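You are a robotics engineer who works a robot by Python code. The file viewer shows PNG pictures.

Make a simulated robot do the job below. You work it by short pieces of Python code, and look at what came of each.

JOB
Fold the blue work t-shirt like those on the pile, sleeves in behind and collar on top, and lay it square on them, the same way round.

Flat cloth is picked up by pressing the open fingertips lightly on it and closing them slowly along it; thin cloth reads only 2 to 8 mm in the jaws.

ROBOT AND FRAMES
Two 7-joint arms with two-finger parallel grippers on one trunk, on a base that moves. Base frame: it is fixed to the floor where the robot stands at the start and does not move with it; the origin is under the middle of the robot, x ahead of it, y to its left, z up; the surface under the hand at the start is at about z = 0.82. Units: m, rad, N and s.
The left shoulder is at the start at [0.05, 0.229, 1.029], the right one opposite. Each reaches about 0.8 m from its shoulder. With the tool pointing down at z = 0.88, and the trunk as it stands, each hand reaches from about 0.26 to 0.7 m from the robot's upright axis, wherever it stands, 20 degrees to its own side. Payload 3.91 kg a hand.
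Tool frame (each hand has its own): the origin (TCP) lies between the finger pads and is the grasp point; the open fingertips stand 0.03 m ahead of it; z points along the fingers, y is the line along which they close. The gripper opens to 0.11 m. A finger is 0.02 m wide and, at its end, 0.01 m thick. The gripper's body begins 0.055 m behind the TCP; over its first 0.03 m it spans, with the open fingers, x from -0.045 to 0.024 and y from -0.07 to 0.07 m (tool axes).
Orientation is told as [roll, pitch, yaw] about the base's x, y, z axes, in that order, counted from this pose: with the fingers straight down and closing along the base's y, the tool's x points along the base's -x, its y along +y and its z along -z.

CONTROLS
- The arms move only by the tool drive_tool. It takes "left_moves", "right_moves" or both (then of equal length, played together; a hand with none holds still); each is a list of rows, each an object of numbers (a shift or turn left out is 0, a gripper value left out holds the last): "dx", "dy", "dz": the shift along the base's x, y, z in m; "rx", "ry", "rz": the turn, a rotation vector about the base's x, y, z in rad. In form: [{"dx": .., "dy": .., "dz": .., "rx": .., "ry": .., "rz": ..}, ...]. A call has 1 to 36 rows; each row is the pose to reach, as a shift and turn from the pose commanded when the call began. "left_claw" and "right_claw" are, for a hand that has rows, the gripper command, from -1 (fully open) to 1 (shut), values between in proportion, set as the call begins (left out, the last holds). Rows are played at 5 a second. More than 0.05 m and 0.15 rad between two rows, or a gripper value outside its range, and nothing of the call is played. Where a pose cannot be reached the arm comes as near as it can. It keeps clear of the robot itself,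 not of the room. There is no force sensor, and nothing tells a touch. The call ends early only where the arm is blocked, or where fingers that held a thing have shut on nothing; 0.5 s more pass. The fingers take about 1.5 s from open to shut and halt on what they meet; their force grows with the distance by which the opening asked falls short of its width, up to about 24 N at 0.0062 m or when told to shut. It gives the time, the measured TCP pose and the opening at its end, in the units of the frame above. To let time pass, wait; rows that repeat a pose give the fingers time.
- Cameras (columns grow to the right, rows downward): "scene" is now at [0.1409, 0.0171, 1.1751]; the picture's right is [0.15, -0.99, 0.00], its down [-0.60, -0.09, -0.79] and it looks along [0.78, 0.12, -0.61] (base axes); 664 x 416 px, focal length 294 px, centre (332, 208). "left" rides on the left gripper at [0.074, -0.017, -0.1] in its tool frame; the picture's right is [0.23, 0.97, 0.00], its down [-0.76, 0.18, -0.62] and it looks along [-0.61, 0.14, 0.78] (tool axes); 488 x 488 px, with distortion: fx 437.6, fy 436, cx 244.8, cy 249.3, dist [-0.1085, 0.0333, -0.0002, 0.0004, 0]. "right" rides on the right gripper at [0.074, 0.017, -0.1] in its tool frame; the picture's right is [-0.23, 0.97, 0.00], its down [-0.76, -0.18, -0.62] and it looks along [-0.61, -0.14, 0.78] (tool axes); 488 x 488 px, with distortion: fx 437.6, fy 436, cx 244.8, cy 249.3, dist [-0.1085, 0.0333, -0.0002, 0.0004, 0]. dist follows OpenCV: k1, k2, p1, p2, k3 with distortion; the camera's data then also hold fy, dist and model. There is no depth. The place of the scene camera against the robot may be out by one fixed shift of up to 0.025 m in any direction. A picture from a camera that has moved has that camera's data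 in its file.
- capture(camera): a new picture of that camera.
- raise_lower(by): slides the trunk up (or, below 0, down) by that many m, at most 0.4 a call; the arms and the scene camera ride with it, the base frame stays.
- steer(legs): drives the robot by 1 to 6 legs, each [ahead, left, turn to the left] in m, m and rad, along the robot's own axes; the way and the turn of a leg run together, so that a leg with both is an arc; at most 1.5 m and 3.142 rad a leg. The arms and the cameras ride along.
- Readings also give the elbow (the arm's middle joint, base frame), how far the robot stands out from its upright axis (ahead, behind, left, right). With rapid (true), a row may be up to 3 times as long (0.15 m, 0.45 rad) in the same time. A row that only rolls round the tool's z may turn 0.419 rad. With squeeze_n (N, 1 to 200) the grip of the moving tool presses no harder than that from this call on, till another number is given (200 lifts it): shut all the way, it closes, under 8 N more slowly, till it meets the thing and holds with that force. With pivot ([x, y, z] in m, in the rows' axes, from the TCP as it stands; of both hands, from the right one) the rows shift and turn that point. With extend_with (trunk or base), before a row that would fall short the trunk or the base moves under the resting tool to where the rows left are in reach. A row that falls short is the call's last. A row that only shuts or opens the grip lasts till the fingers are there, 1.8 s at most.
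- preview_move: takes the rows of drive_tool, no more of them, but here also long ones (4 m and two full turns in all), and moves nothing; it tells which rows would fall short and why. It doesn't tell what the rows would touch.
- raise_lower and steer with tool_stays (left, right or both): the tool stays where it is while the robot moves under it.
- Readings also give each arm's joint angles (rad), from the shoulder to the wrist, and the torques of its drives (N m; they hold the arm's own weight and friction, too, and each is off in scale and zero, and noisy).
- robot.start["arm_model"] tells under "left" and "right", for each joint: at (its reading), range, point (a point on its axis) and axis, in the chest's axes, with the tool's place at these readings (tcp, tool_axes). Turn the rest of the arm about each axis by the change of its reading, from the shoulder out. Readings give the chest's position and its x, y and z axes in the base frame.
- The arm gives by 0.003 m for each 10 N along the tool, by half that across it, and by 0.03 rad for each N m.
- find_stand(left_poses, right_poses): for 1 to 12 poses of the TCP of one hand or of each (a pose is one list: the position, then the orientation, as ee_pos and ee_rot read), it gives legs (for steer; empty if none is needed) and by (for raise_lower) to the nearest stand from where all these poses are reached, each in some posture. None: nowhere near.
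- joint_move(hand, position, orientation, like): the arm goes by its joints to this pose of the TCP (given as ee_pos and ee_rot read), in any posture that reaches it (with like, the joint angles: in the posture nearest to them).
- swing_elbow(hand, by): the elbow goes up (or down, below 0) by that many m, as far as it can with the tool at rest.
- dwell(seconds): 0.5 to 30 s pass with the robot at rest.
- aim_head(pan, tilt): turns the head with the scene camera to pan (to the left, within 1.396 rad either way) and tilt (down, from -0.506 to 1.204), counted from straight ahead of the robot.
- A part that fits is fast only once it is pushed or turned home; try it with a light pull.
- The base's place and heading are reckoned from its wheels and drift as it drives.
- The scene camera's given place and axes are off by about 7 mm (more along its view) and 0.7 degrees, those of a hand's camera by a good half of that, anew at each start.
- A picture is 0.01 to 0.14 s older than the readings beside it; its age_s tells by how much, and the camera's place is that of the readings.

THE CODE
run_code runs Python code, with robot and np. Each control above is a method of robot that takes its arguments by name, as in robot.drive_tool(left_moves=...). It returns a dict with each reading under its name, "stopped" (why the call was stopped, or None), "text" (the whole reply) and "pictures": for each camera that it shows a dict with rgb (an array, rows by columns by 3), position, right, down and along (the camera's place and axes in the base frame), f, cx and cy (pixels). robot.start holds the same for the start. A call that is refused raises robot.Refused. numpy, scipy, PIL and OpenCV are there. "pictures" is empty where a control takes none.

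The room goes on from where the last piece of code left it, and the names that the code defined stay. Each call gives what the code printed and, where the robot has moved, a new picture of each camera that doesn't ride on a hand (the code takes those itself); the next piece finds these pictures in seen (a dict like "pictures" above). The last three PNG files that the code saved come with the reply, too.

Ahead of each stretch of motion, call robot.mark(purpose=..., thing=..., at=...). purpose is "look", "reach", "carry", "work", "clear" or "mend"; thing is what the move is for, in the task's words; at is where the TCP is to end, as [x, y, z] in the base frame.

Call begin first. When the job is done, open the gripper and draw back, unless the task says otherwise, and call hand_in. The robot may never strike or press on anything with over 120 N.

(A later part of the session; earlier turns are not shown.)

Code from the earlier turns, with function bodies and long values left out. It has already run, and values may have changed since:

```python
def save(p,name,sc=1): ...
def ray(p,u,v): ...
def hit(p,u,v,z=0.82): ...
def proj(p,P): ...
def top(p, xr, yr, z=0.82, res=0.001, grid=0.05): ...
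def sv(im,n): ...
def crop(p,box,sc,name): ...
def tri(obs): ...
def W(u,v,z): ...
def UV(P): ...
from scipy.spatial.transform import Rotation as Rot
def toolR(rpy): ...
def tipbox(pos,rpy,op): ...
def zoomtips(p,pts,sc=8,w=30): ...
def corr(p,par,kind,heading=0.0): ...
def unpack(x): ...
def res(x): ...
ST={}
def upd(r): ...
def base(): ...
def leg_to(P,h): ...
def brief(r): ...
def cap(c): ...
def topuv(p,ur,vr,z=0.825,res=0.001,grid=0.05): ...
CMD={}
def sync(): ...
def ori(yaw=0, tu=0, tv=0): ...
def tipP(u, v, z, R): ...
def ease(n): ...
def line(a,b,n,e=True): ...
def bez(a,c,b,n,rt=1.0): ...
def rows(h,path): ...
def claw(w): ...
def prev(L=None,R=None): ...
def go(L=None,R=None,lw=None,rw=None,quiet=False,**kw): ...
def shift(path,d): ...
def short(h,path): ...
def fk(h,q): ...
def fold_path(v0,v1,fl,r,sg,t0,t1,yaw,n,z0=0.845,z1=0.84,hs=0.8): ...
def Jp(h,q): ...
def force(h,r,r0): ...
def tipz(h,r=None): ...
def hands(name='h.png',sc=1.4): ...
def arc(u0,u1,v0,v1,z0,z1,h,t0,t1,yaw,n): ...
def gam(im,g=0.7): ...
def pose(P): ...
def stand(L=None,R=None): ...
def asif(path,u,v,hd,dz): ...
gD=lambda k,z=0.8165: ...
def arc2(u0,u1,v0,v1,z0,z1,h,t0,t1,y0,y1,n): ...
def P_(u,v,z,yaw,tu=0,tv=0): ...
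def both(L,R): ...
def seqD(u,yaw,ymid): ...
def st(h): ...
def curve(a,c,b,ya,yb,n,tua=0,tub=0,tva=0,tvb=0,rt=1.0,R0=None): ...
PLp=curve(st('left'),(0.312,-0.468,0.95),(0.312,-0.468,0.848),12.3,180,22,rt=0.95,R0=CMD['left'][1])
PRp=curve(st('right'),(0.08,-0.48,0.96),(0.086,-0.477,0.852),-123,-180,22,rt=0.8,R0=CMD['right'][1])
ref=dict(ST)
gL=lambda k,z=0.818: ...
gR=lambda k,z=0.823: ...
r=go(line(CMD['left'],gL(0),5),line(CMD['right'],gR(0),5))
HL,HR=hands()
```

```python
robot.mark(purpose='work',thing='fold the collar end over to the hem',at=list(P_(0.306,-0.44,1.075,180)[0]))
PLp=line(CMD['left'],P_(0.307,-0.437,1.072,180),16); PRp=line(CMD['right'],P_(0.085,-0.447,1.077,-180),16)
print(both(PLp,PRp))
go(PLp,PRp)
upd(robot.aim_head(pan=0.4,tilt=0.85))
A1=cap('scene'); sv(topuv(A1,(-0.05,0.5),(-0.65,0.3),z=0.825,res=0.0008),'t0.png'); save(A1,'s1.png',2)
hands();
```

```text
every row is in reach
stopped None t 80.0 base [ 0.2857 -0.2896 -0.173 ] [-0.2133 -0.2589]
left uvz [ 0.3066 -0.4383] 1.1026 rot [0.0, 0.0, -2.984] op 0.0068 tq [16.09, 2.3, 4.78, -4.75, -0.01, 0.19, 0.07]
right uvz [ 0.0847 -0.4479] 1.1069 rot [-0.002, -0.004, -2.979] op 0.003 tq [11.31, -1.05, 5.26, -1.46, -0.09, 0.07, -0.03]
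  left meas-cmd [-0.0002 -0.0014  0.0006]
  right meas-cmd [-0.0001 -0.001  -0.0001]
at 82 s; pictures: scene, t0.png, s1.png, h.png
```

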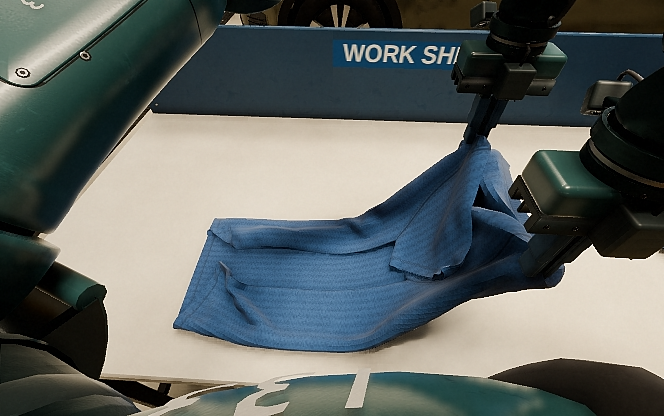

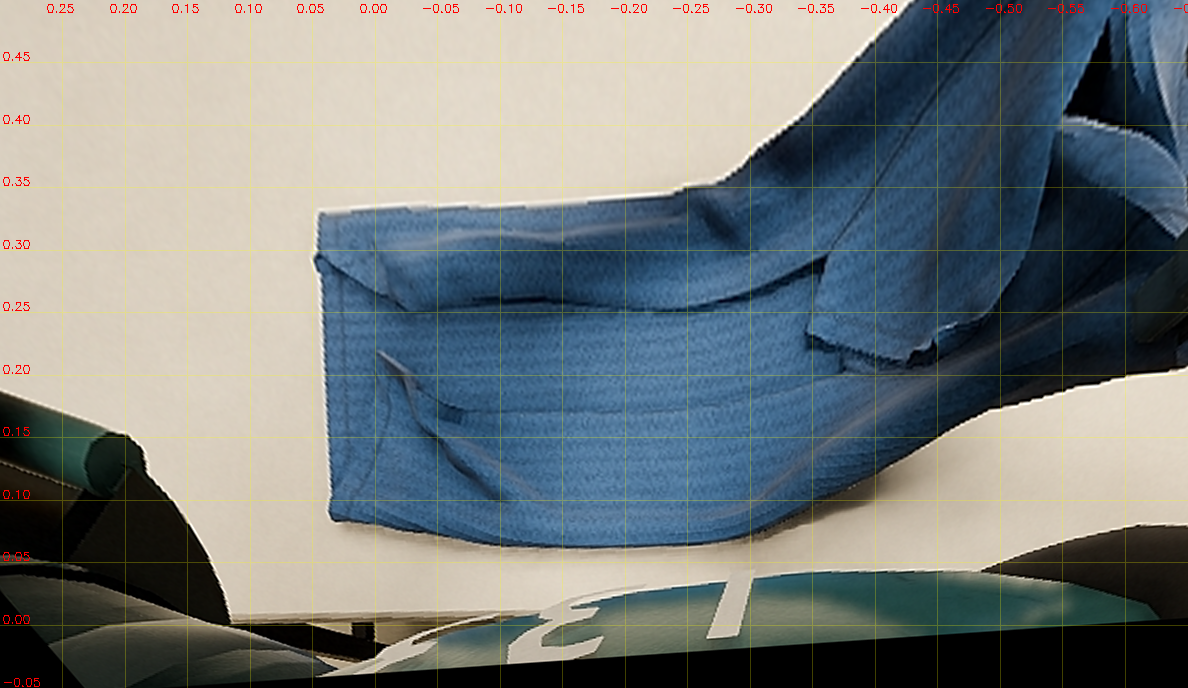

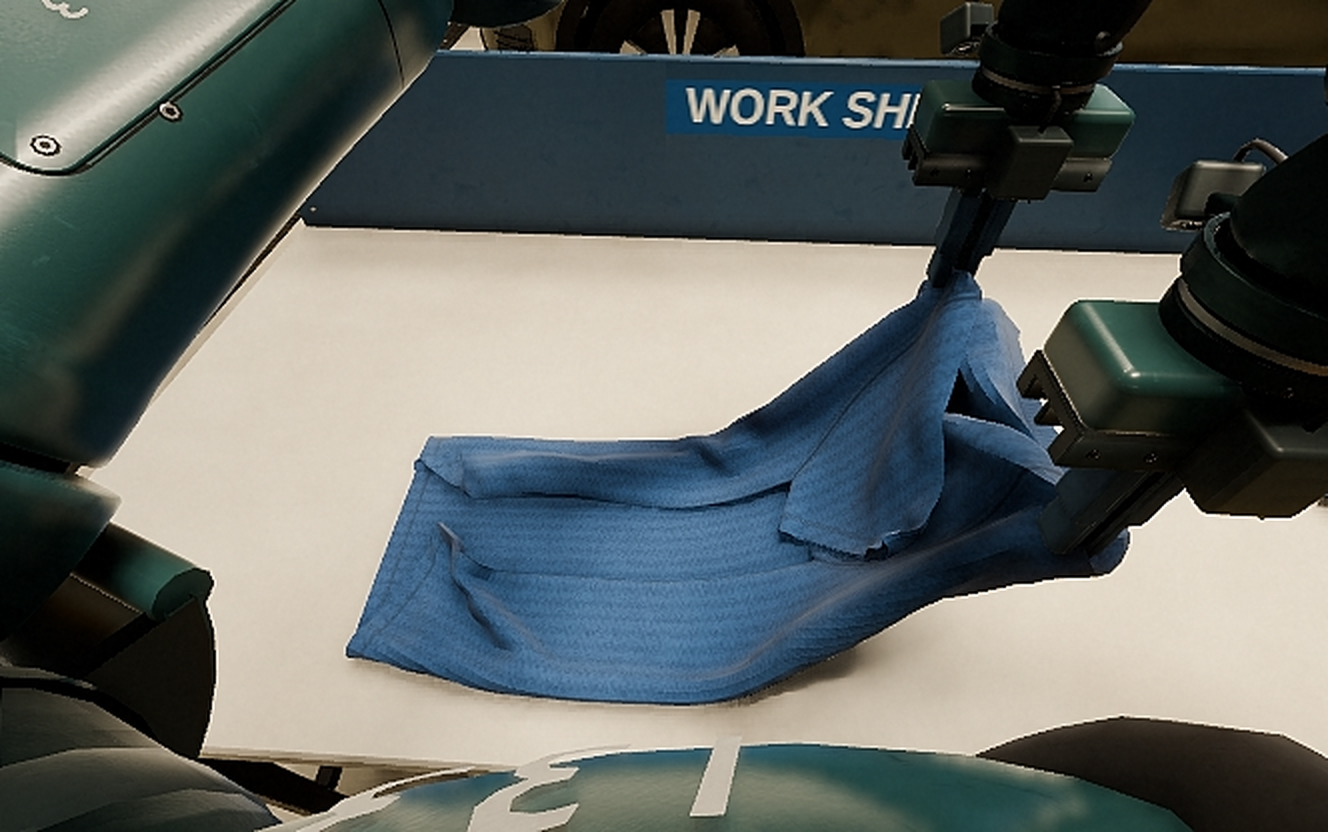

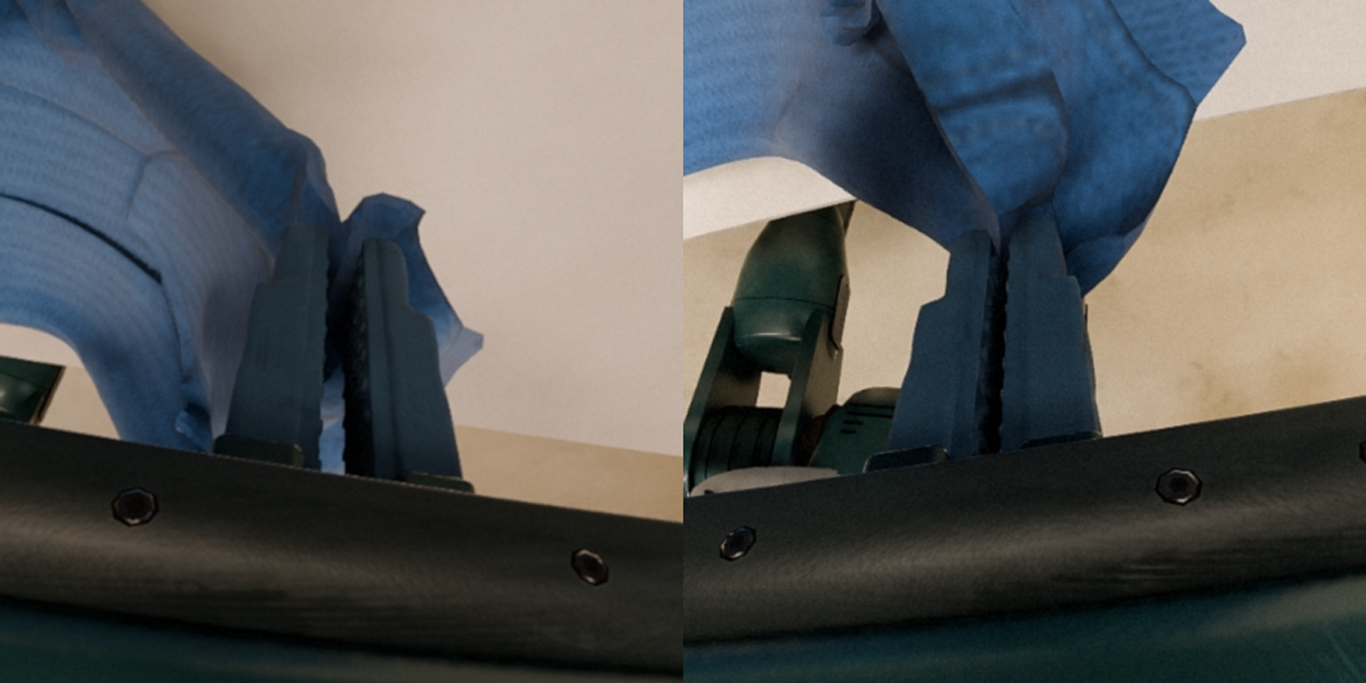

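```python
go(line(CMD['left'],P_(0.307,-0.432,1.045,180),3),line(CMD['right'],P_(0.083,-0.442,1.052,-180),3),quiet=True)
b=UV(base())
brief(robot.steer(legs=[leg_to(W(b[0],b[1]+0.18,0),base()[2])])); sync()
A1=cap('scene'); sv(topuv(A1,(-0.05,0.5),(-0.65,0.3),z=0.825,res=0.0008),'t0.png'); save(A1,'s1.png',2)
hands();
```

```text
stopped None t 85.3 base [ 0.2587 -0.1087 -0.169 ] [-0.2111 -0.076 ]
left uvz [ 0.3074 -0.2528] 1.075 rot [0.0, 0.0, -2.984] op 0.0068 tq [16.46, 1.68, 5.01, -4.55, -0.08, 0.21, 0.17]
right uvz [ 0.0837 -0.2629] 1.0814 rot [-0.003, -0.004, -2.978] op 0.003 tq [11.18, -0.26, 5.52, -0.96, -0.02, -0.04, -0.11]
at 87 s; pictures: scene, t0.png, s1.png, h.png
```

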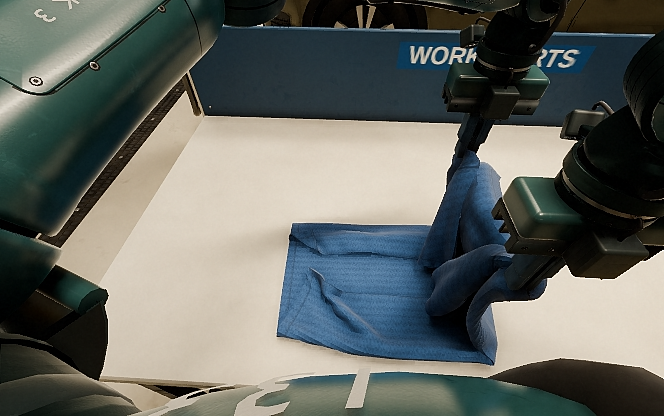

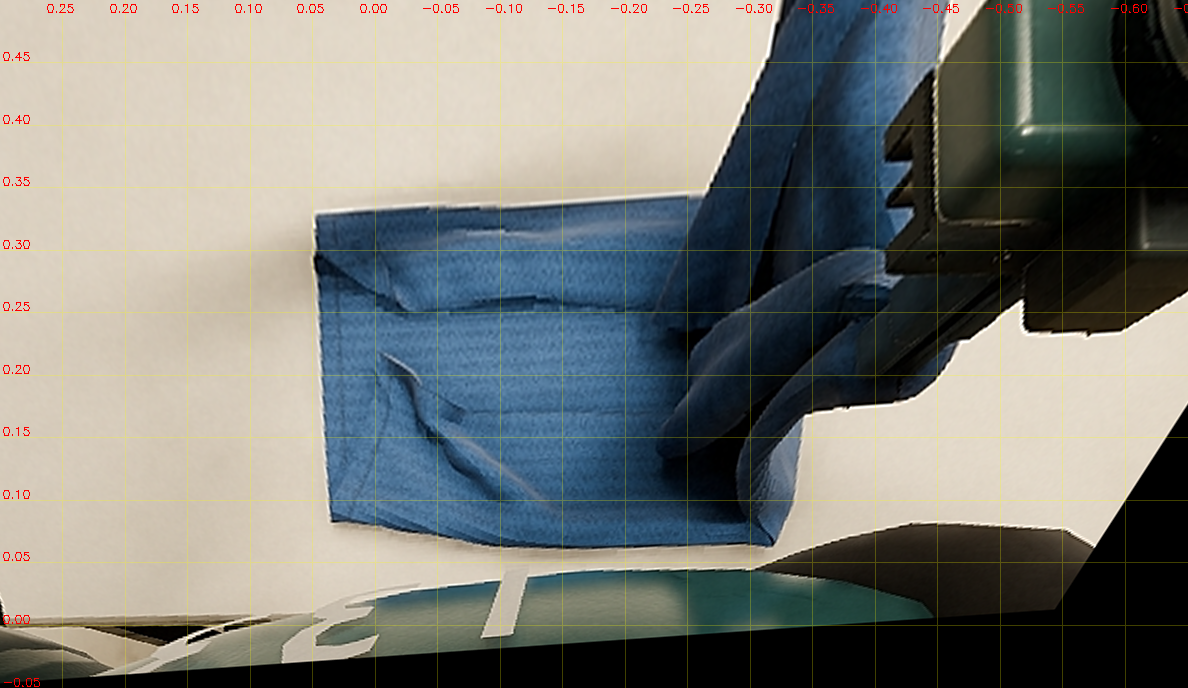

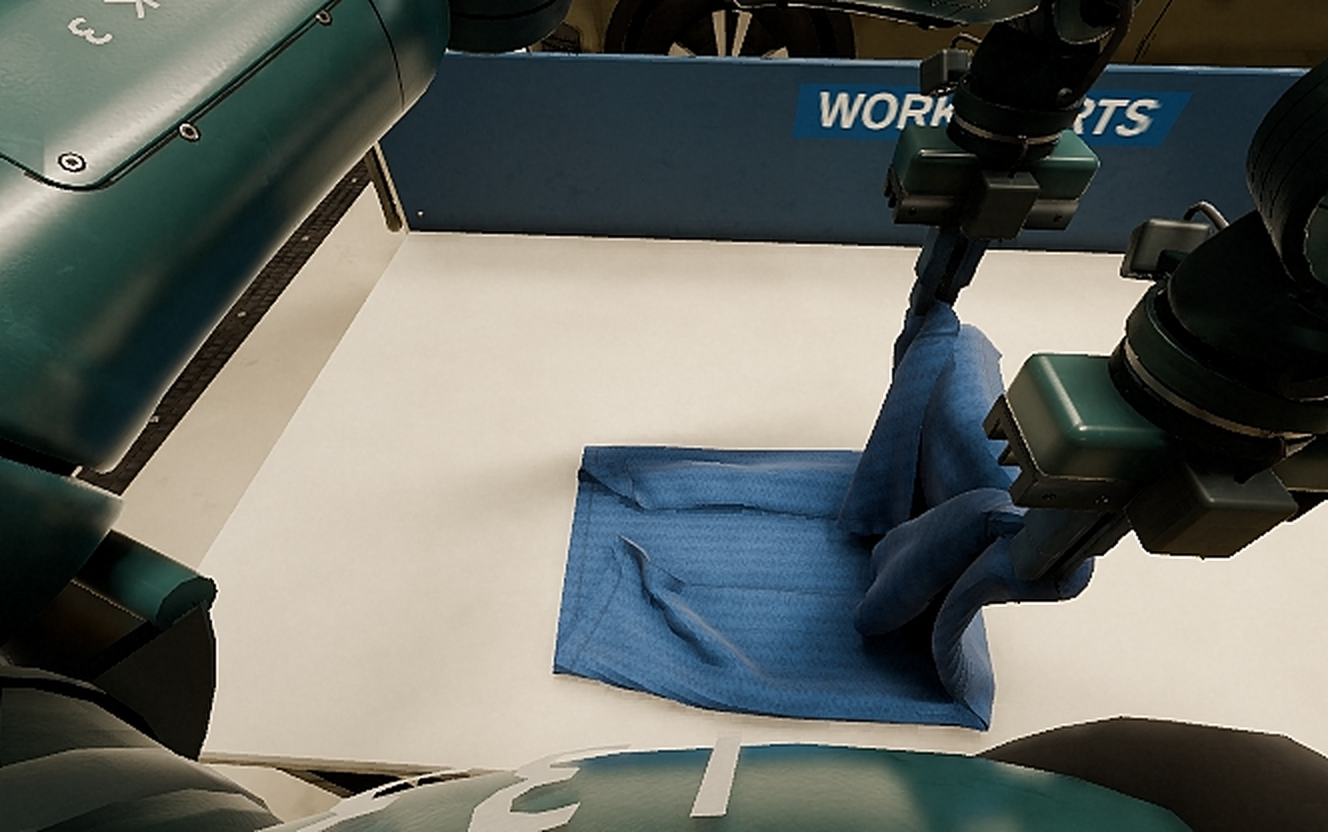

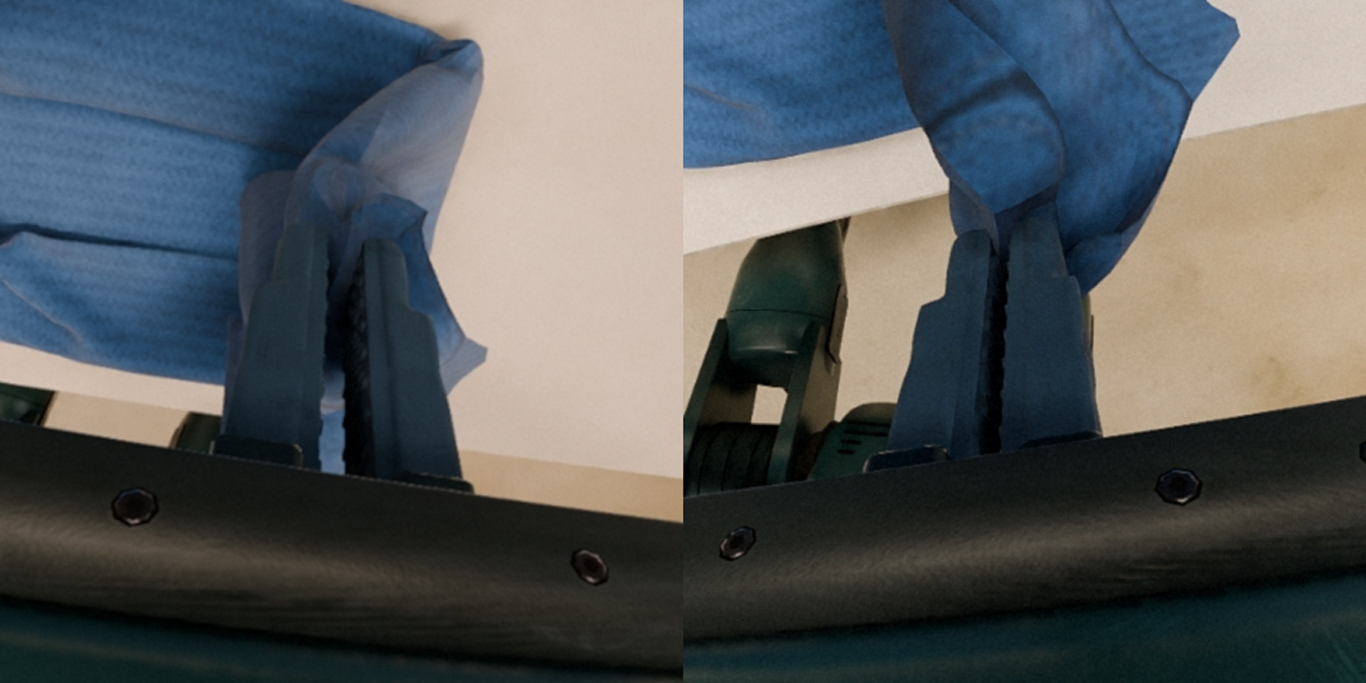

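```python
PLp=curve(st('left'),(0.307,-0.125,0.965),(0.307,-0.027,0.845),180,180,22,R0=CMD['left'][1])
PRp=curve(st('right'),(0.081,-0.137,0.97),(0.080,-0.040,0.850),-180,-180,22,R0=CMD['right'][1])
print(both(PLp,PRp))
robot.mark(purpose='work',thing='lay the collar end on the hem',at=list(PLp[-1][0]))
go(PLp,PRp)
A1=cap('scene'); sv(topuv(A1,(-0.05,0.5),(-0.5,0.2),z=0.835,res=0.0006),'t0.png'); save(A1,'s1.png',2)
HL,HR=hands();
```

```text
every row is in reach
stopped None t 92.2 base [ 0.2587 -0.1083 -0.169 ] [-0.211  -0.0756]
left uvz [ 0.3068 -0.0253] 0.8754 rot [0.0, -0.003, -2.987] op 0.0068 tq [14.4, 0.93, 5.33, -2.66, -0.08, 0.22, 0.16]
right uvz [ 0.0799 -0.0397] 0.8808 rot [0.0, 0.005, -2.979] op 0.003 tq [10.53, -1.02, 5.37, 1.29, 0.02, -0.04, -0.11]
  left meas-cmd [-0.0005  0.0016  0.0004]
  right meas-cmd [-0.0002  0.0002  0.0008]
at 95 s; pictures: scene, t0.png, s1.png, h.png
```

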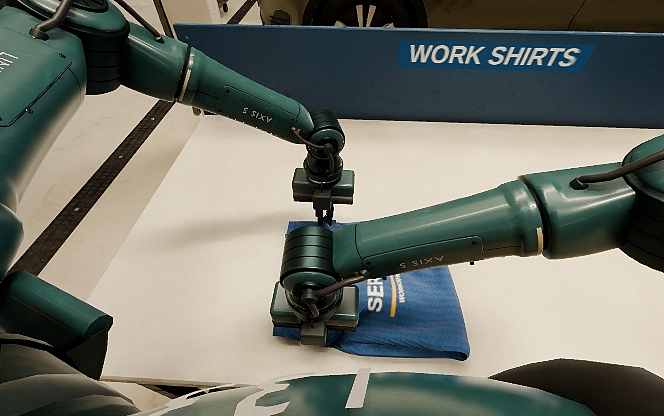

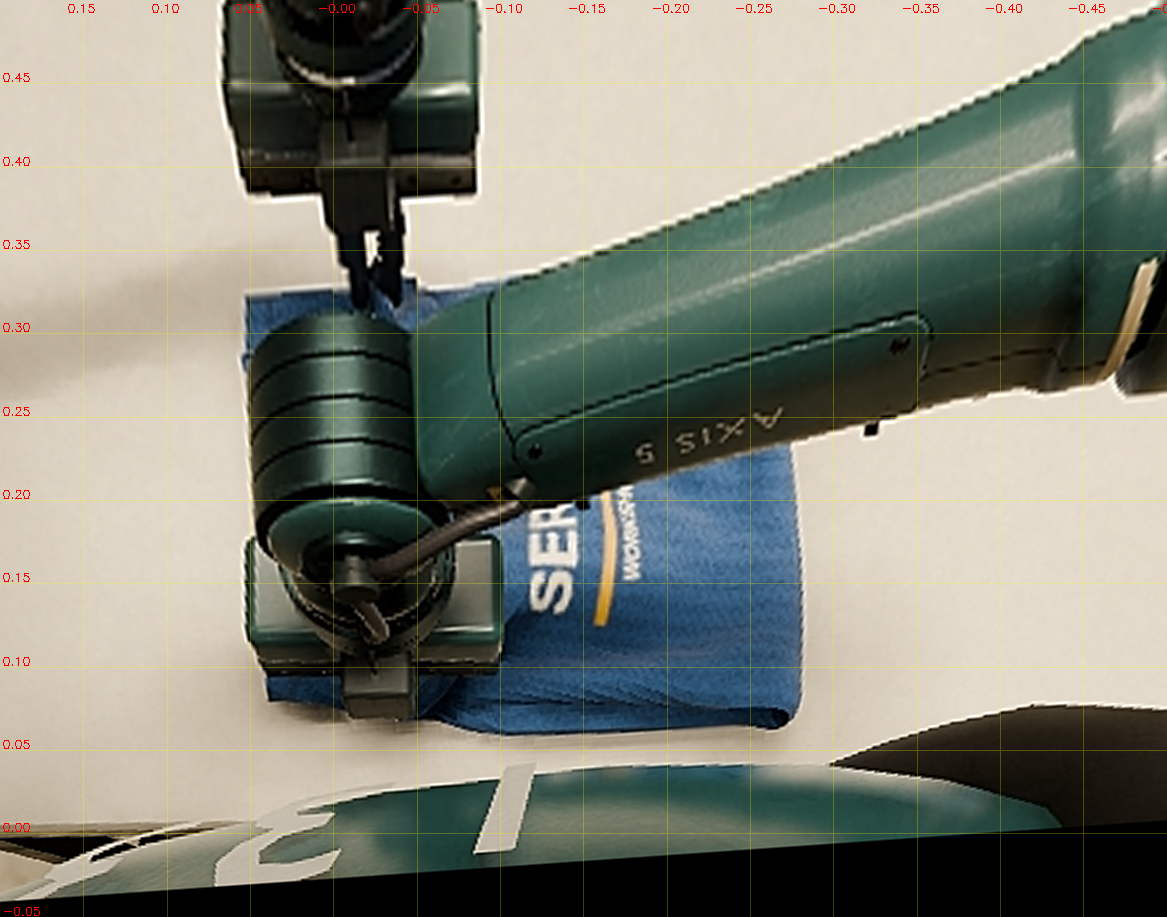

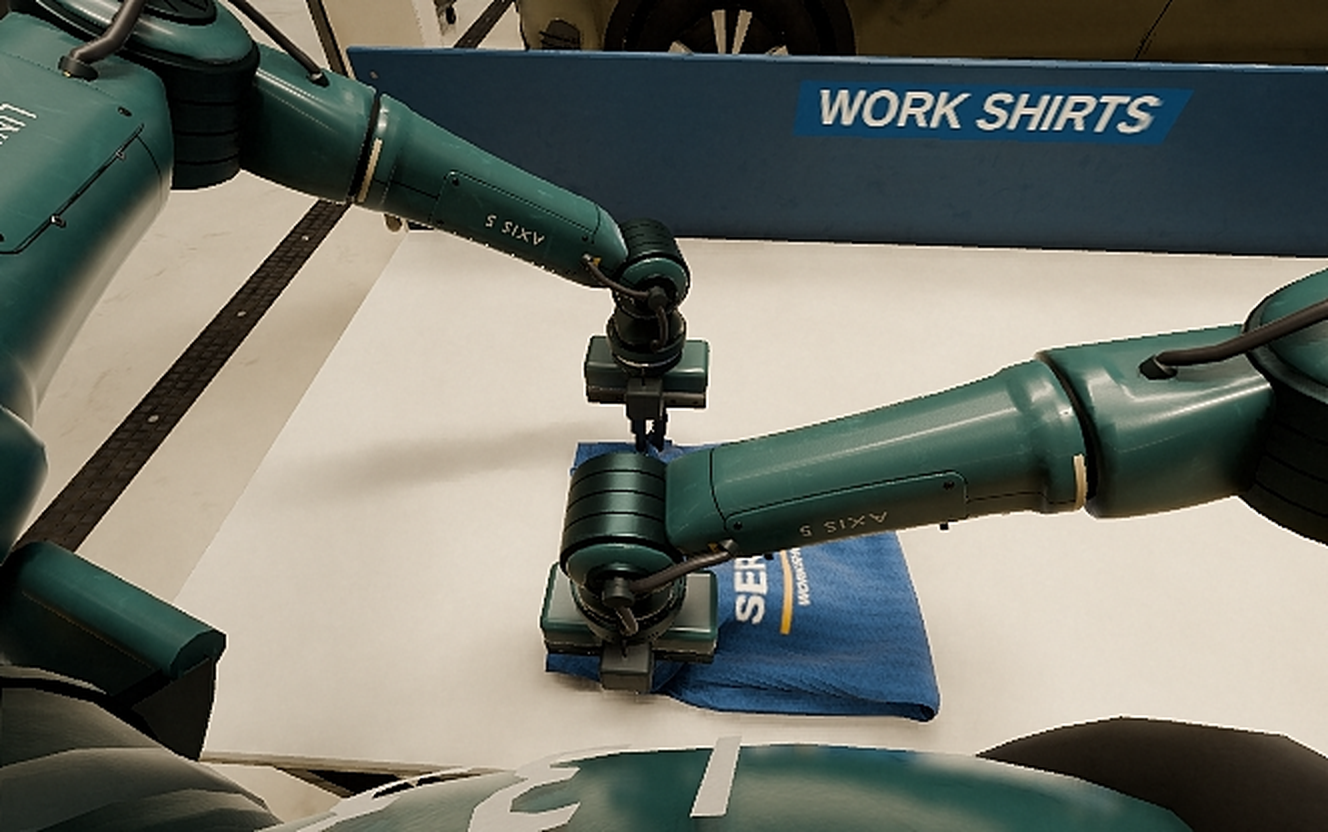

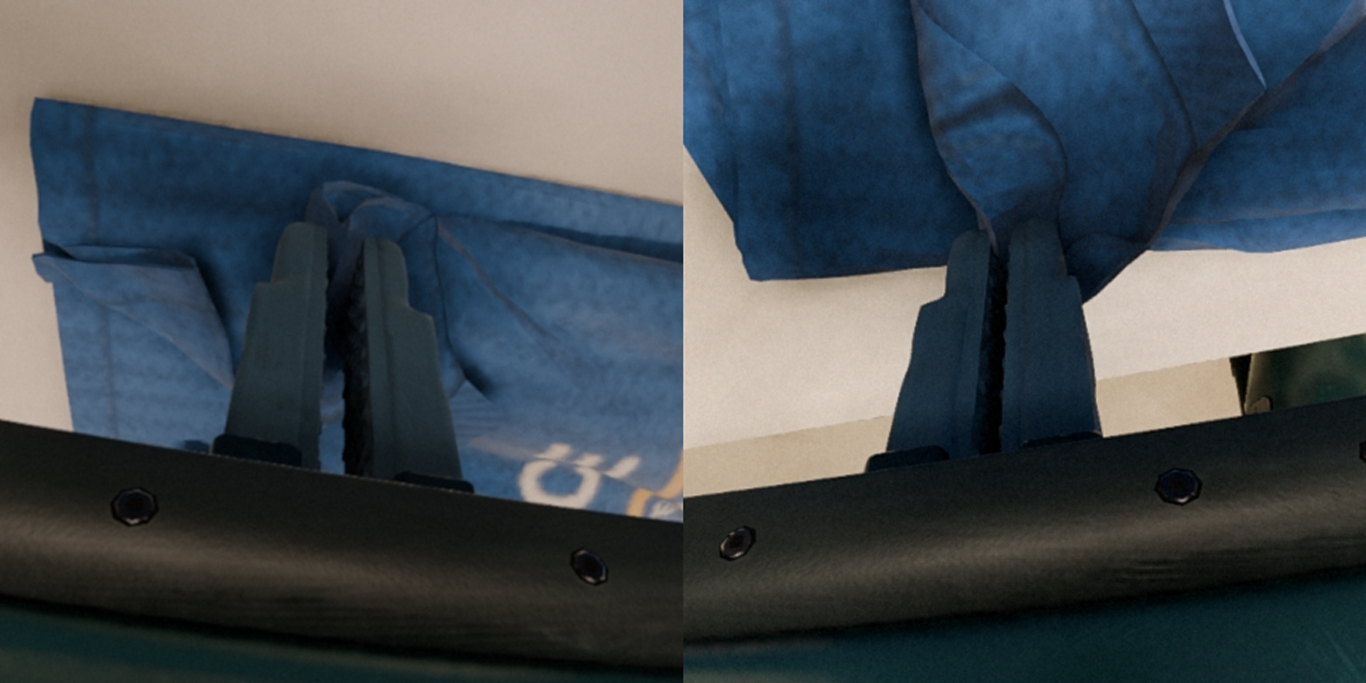

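```python
go([CMD['left']]*2,[CMD['right']]*2,lw=0.028,rw=0.028,quiet=True)
HL,HR=hands()
sv(np.hstack([topuv(HL,(0.15,0.4),(-0.15,0.1),z=0.838,res=0.0004,grid=0.02),topuv(HR,(0.0,0.25),(-0.15,0.1),z=0.842,res=0.0004,grid=0.02)]),'t1.png')
```

```text
at 97 s; pictures: scene, h.png, t1.png
```

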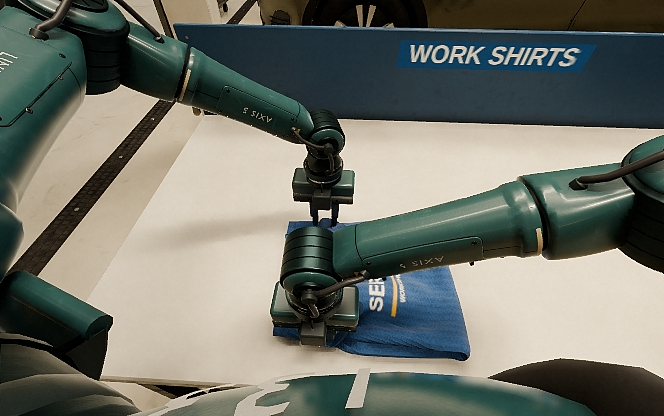

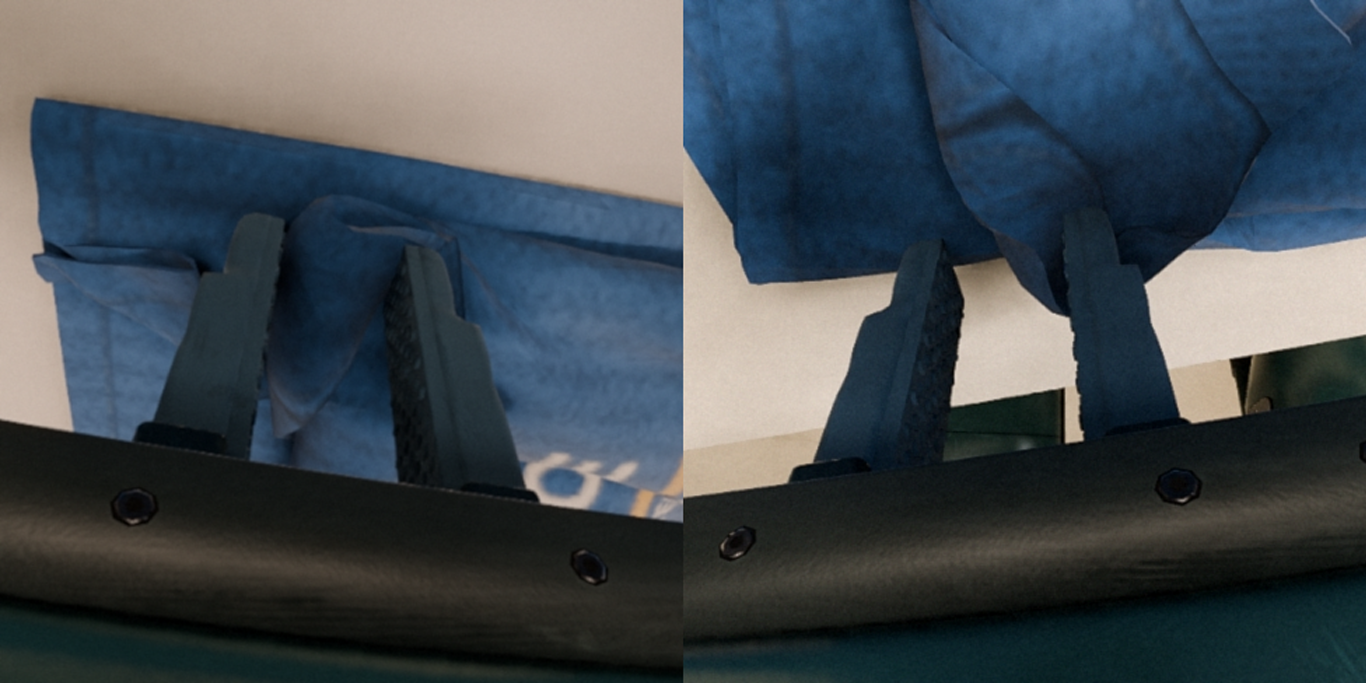

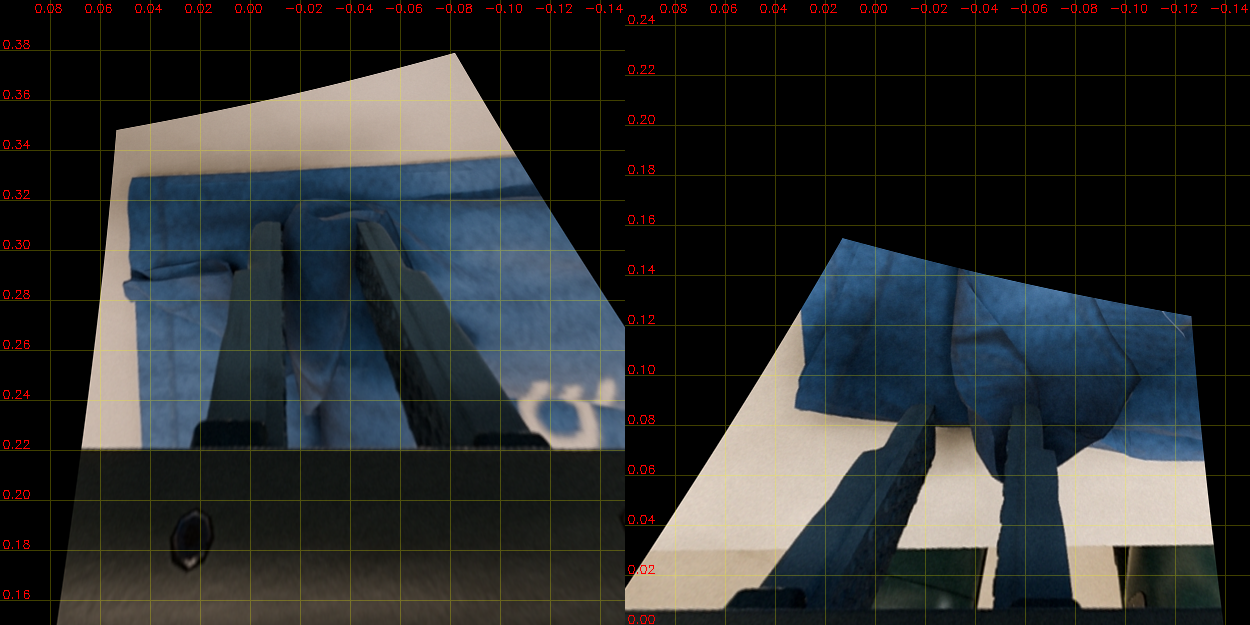

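```python
robot.mark(purpose='work',thing='smooth the collar and shoulders out flat',at=list(P_(0.30,0.08,0.90,180)[0]))
l1=P_(0.303,-0.01,0.842,180); l2=P_(0.30,0.04,0.844,180); l3=P_(0.30,0.07,0.849,180)
PLp=line(CMD['left'],l1,2,False)+line(l1,l2,6,False)+line(l2,l3,3,False)+curve((0.30,0.07,0.849),(0.30,0.10,0.86),(0.31,0.04,0.94),180,180,5)
PRp=[CMD['right']]*8+curve(st('right'),(0.08,-0.04,0.91),(0.095,-0.075,0.92),-180,-180,8)
print(both(PLp,PRp))
go(PLp,PRp)
HL,HR=hands()
sv(np.hstack([topuv(HL,(0.0,0.4),(-0.2,0.15),z=0.838,res=0.0005,grid=0.02),topuv(HR,(0.0,0.4),(-0.2,0.15),z=0.842,res=0.0005,grid=0.02)]),'t1.png')
A1=cap('scene');crop(A1,(250,190,490,380),5,'c.png')
```

```text
every row is in reach
stopped None t 100.9 base [ 0.2587 -0.1083 -0.169 ] [-0.211  -0.0756]
left uvz [0.3098 0.0412] 0.97 rot [0.0, -0.005, -2.985] op 0.0279 tq [12.72, 0.27, 6.41, -2.74, 0.04, 0.11, 0.07]
right uvz [ 0.0961 -0.0747] 0.95 rot [0.0, 0.005, -2.979] op 0.0281 tq [11.37, 0.16, 5.47, 0.38, -0.13, 0.03, -0.11]
  left meas-cmd [-0.0004  0.0011  0.    ]
  right meas-cmd [ 0.0011  0.0005 -0.    ]
at 101 s; pictures: scene, h.png, t1.png, c.png
```

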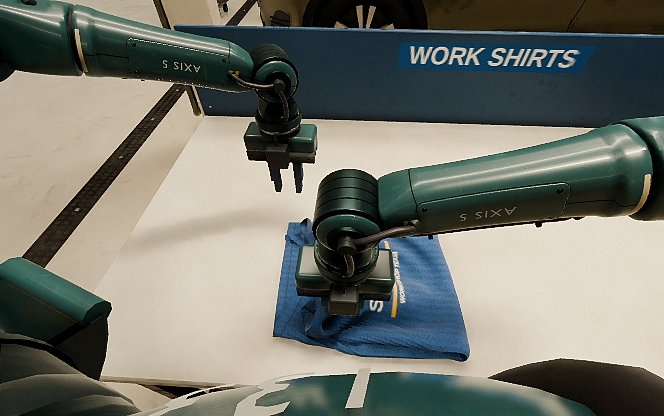

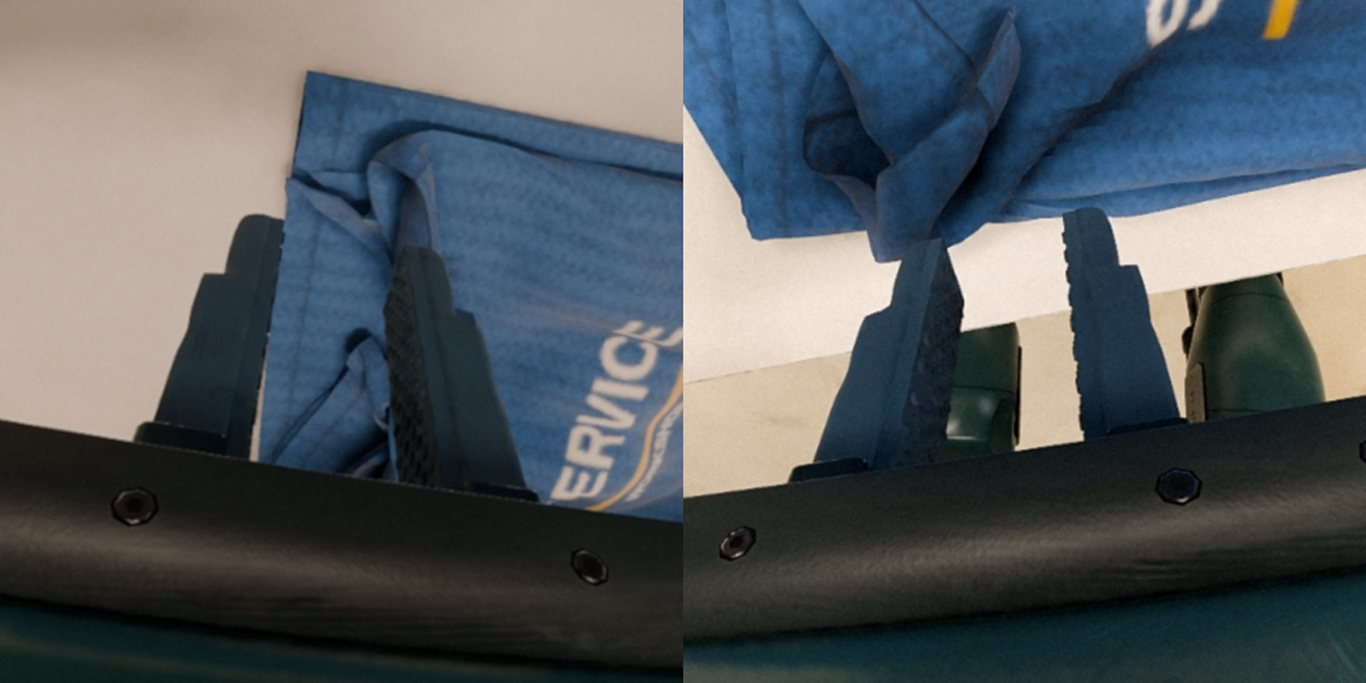

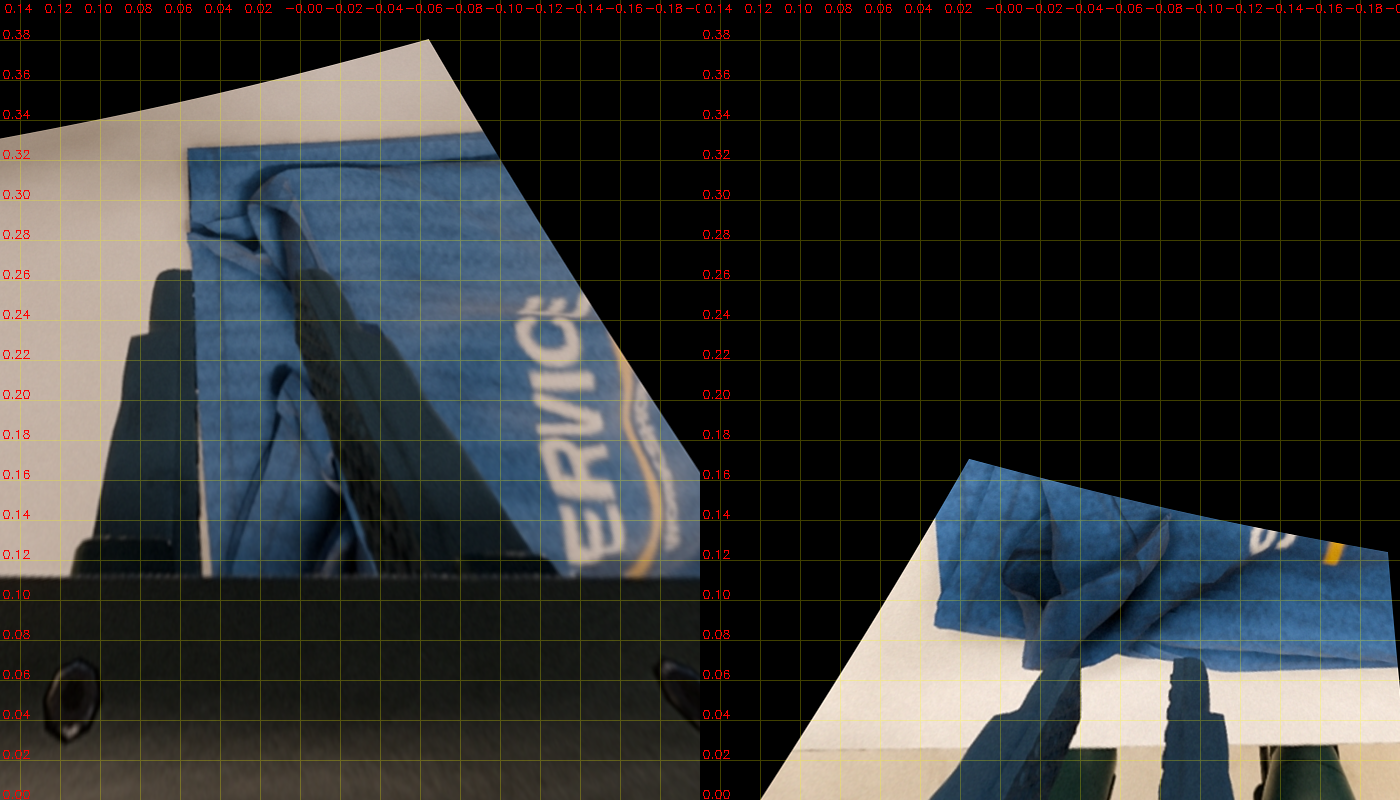

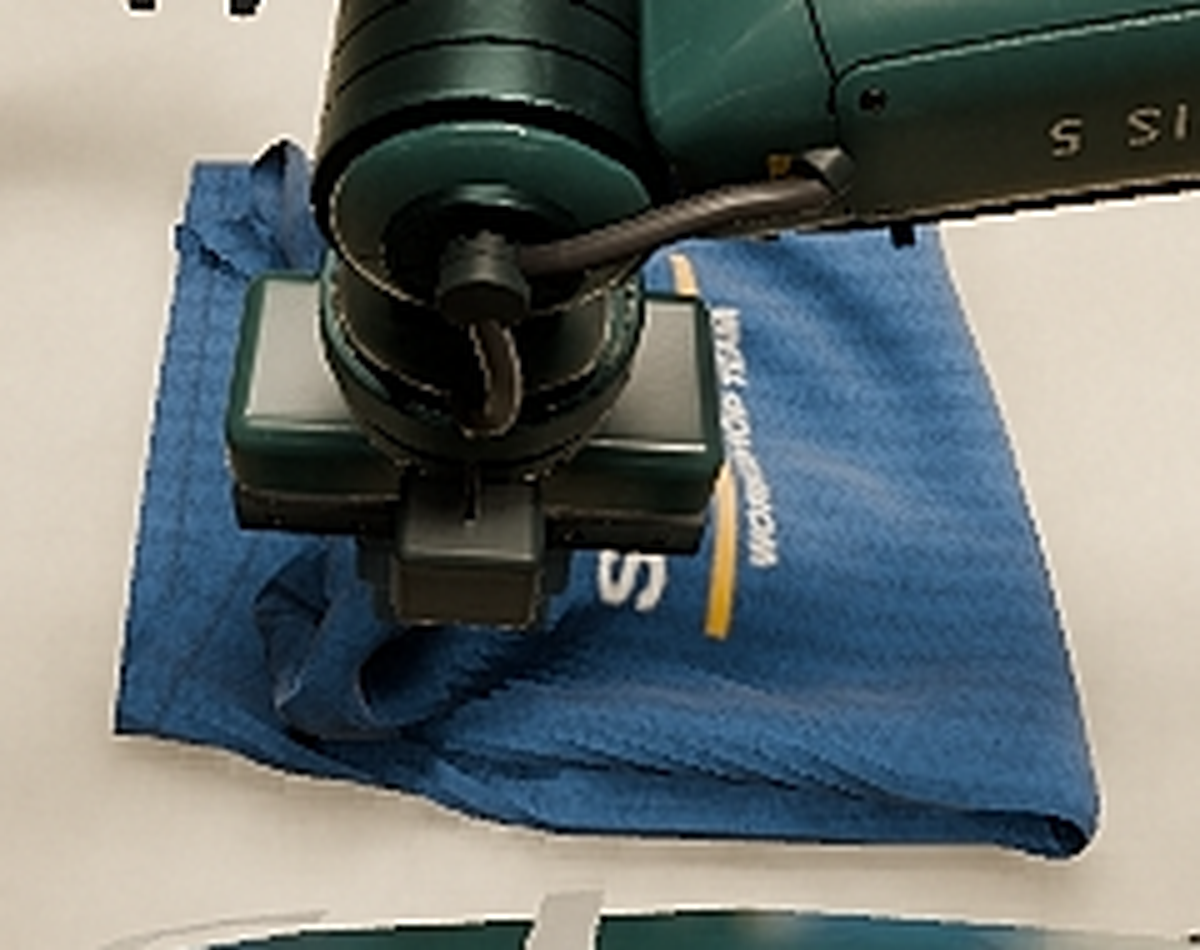

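```python
robot.mark(purpose='look',thing='collar end of the folded t-shirt',at=list(P_(0.10,-0.25,0.97,-180)[0]))
go(None,line(CMD['right'],P_(0.10,-0.25,0.97,-180),7))
A1=cap('scene');crop(A1,(250,190,490,380),6,'c.png')
sv(topuv(A1,(0.0,0.4),(-0.35,0.15),z=0.84,res=0.0005,grid=0.02),'t0.png')
```

```text
stopped None t 102.8 base [ 0.2587 -0.1083 -0.169 ] [-0.211  -0.0756]
left uvz [0.31   0.0415] 0.9699 rot [0.002, -0.003, -2.985] op 0.0279 tq [11.9, -0.48, 5.73, -2.42, -0.05, 0.06, 0.13]
right uvz [ 0.1003 -0.2502] 1.0005 rot [-0.002, 0.005, -2.979] op 0.0281 tq [11.55, -0.12, 5.03, 0.07, -0.18, 0.08, -0.08]
  left meas-cmd [-0.0003  0.0015 -0.0001]
  right meas-cmd [ 0.0003 -0.0001  0.0005]
at 103 s; pictures: scene, c.png, t0.png
```

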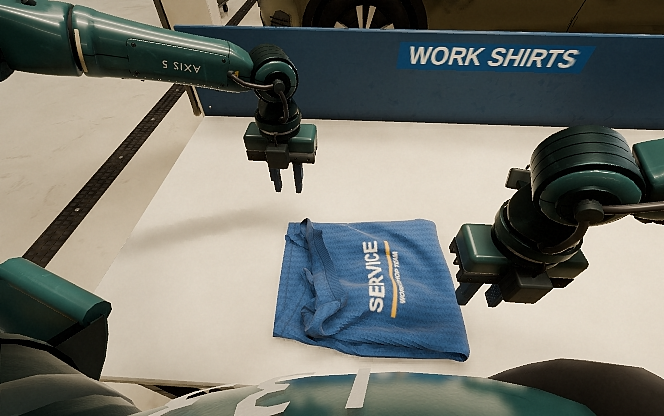

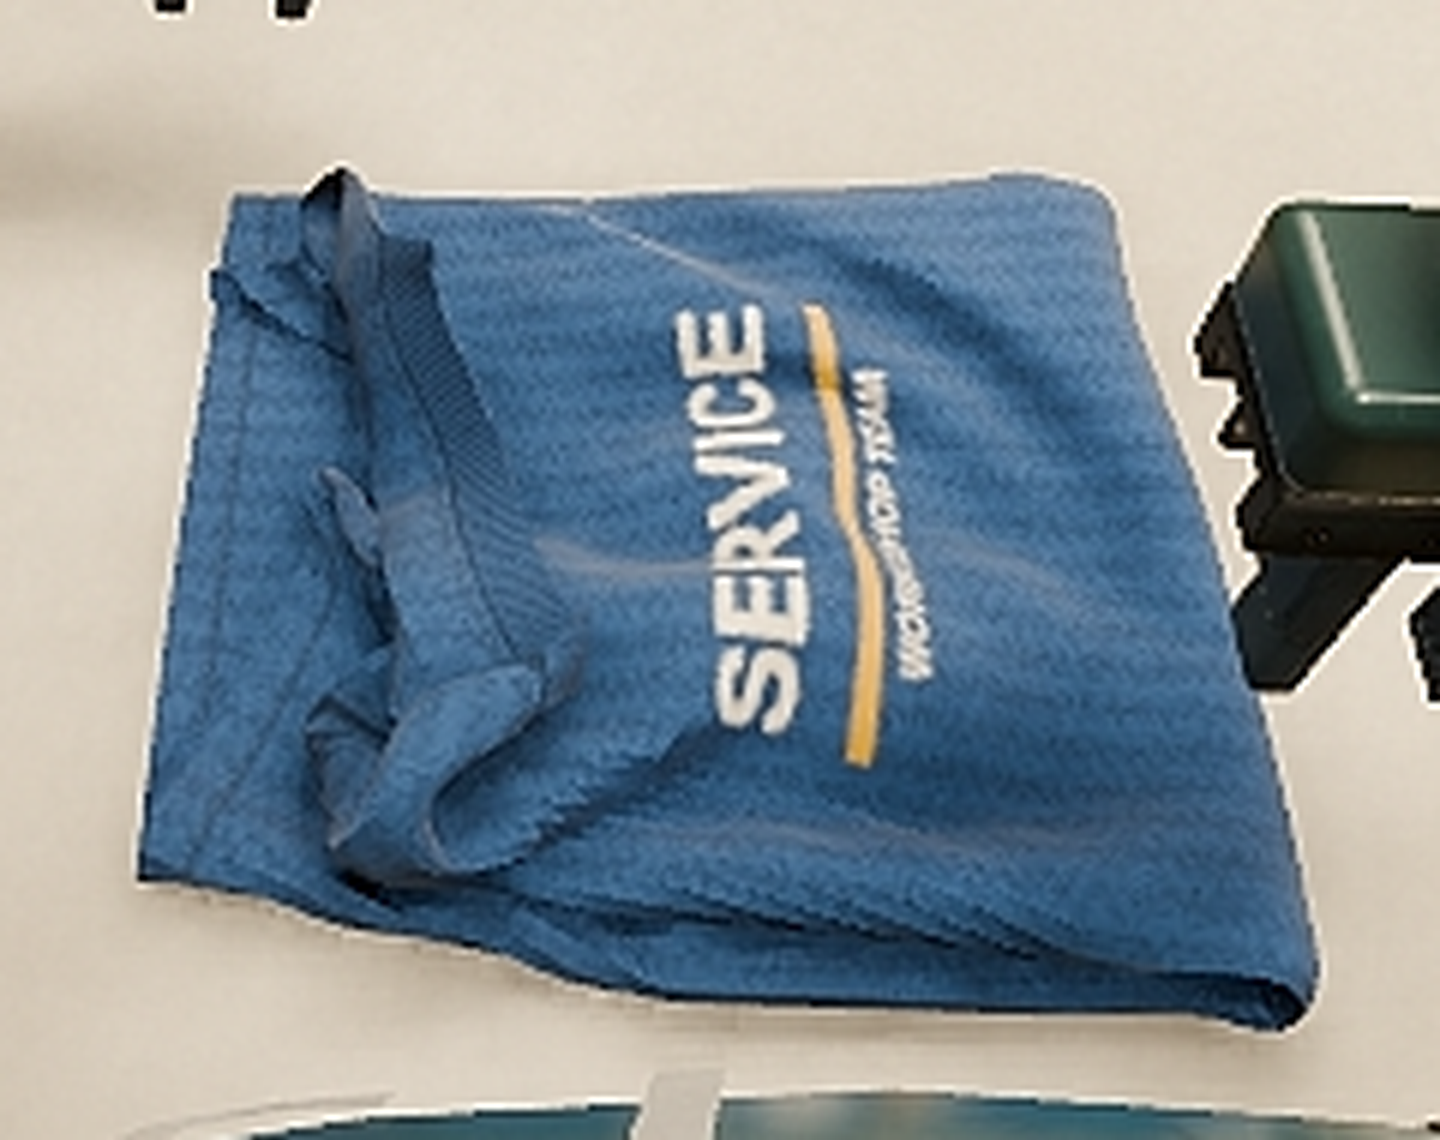

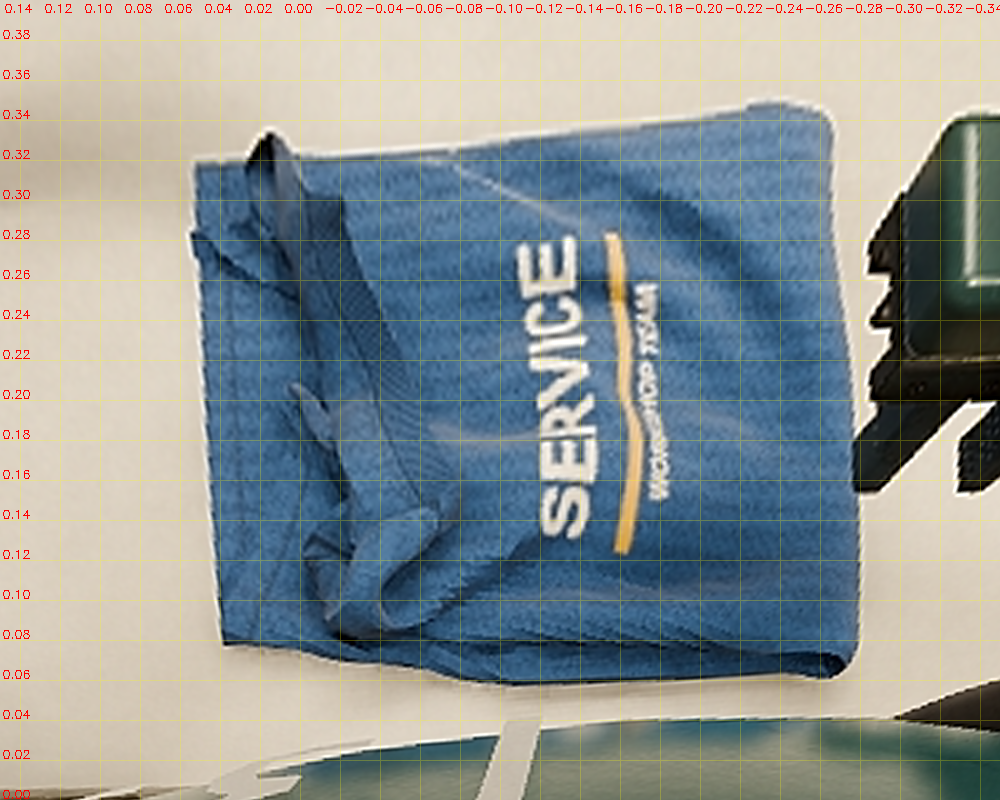

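```python
robot.mark(purpose='work',thing='smooth the collar out flat',at=list(P_(0.14,0.09,0.90,180)[0]))
PLp=curve(st('left'),(0.15,-0.13,0.96),(0.135,-0.118,0.85),180,180,11)
a=P_(0.133,-0.085,0.845,180); b=P_(0.128,-0.02,0.843,180)
PLp+=line(PLp[-1],a,2,False)+line(a,b,5,False)
PRp=line(CMD['right'],P_(0.09,-0.33,0.97,-180),6); PRp+= [PRp[-1]]*(len(PLp)-6)
print(both(PLp,PRp))
go(PLp,PRp,lw=0.013)
A1=cap('scene');crop(A1,(250,190,490,380),5,'c.png')
HL=cap('left'); save(HL,'h.png',1.5)
```

```text
every row is in reach
stopped None t 106.9 base [ 0.2587 -0.1083 -0.169 ] [-0.211  -0.0756]
left uvz [ 0.1284 -0.0189] 0.8736 rot [0.002, -0.005, -2.987] op 0.0129 tq [10.63, 0.71, 4.5, 0.22, 0.12, 0.26, 0.12]
right uvz [ 0.0906 -0.33  ] 0.9996 rot [0.0, 0.005, -2.979] op 0.0281 tq [11.66, -1.37, 5.3, 0.04, -0.03, 0.1, -0.05]
  left meas-cmd [0.0002 0.0012 0.0006]
  right meas-cmd [ 0.0006  0.     -0.0004]
at 107 s; pictures: scene, c.png, h.png
```

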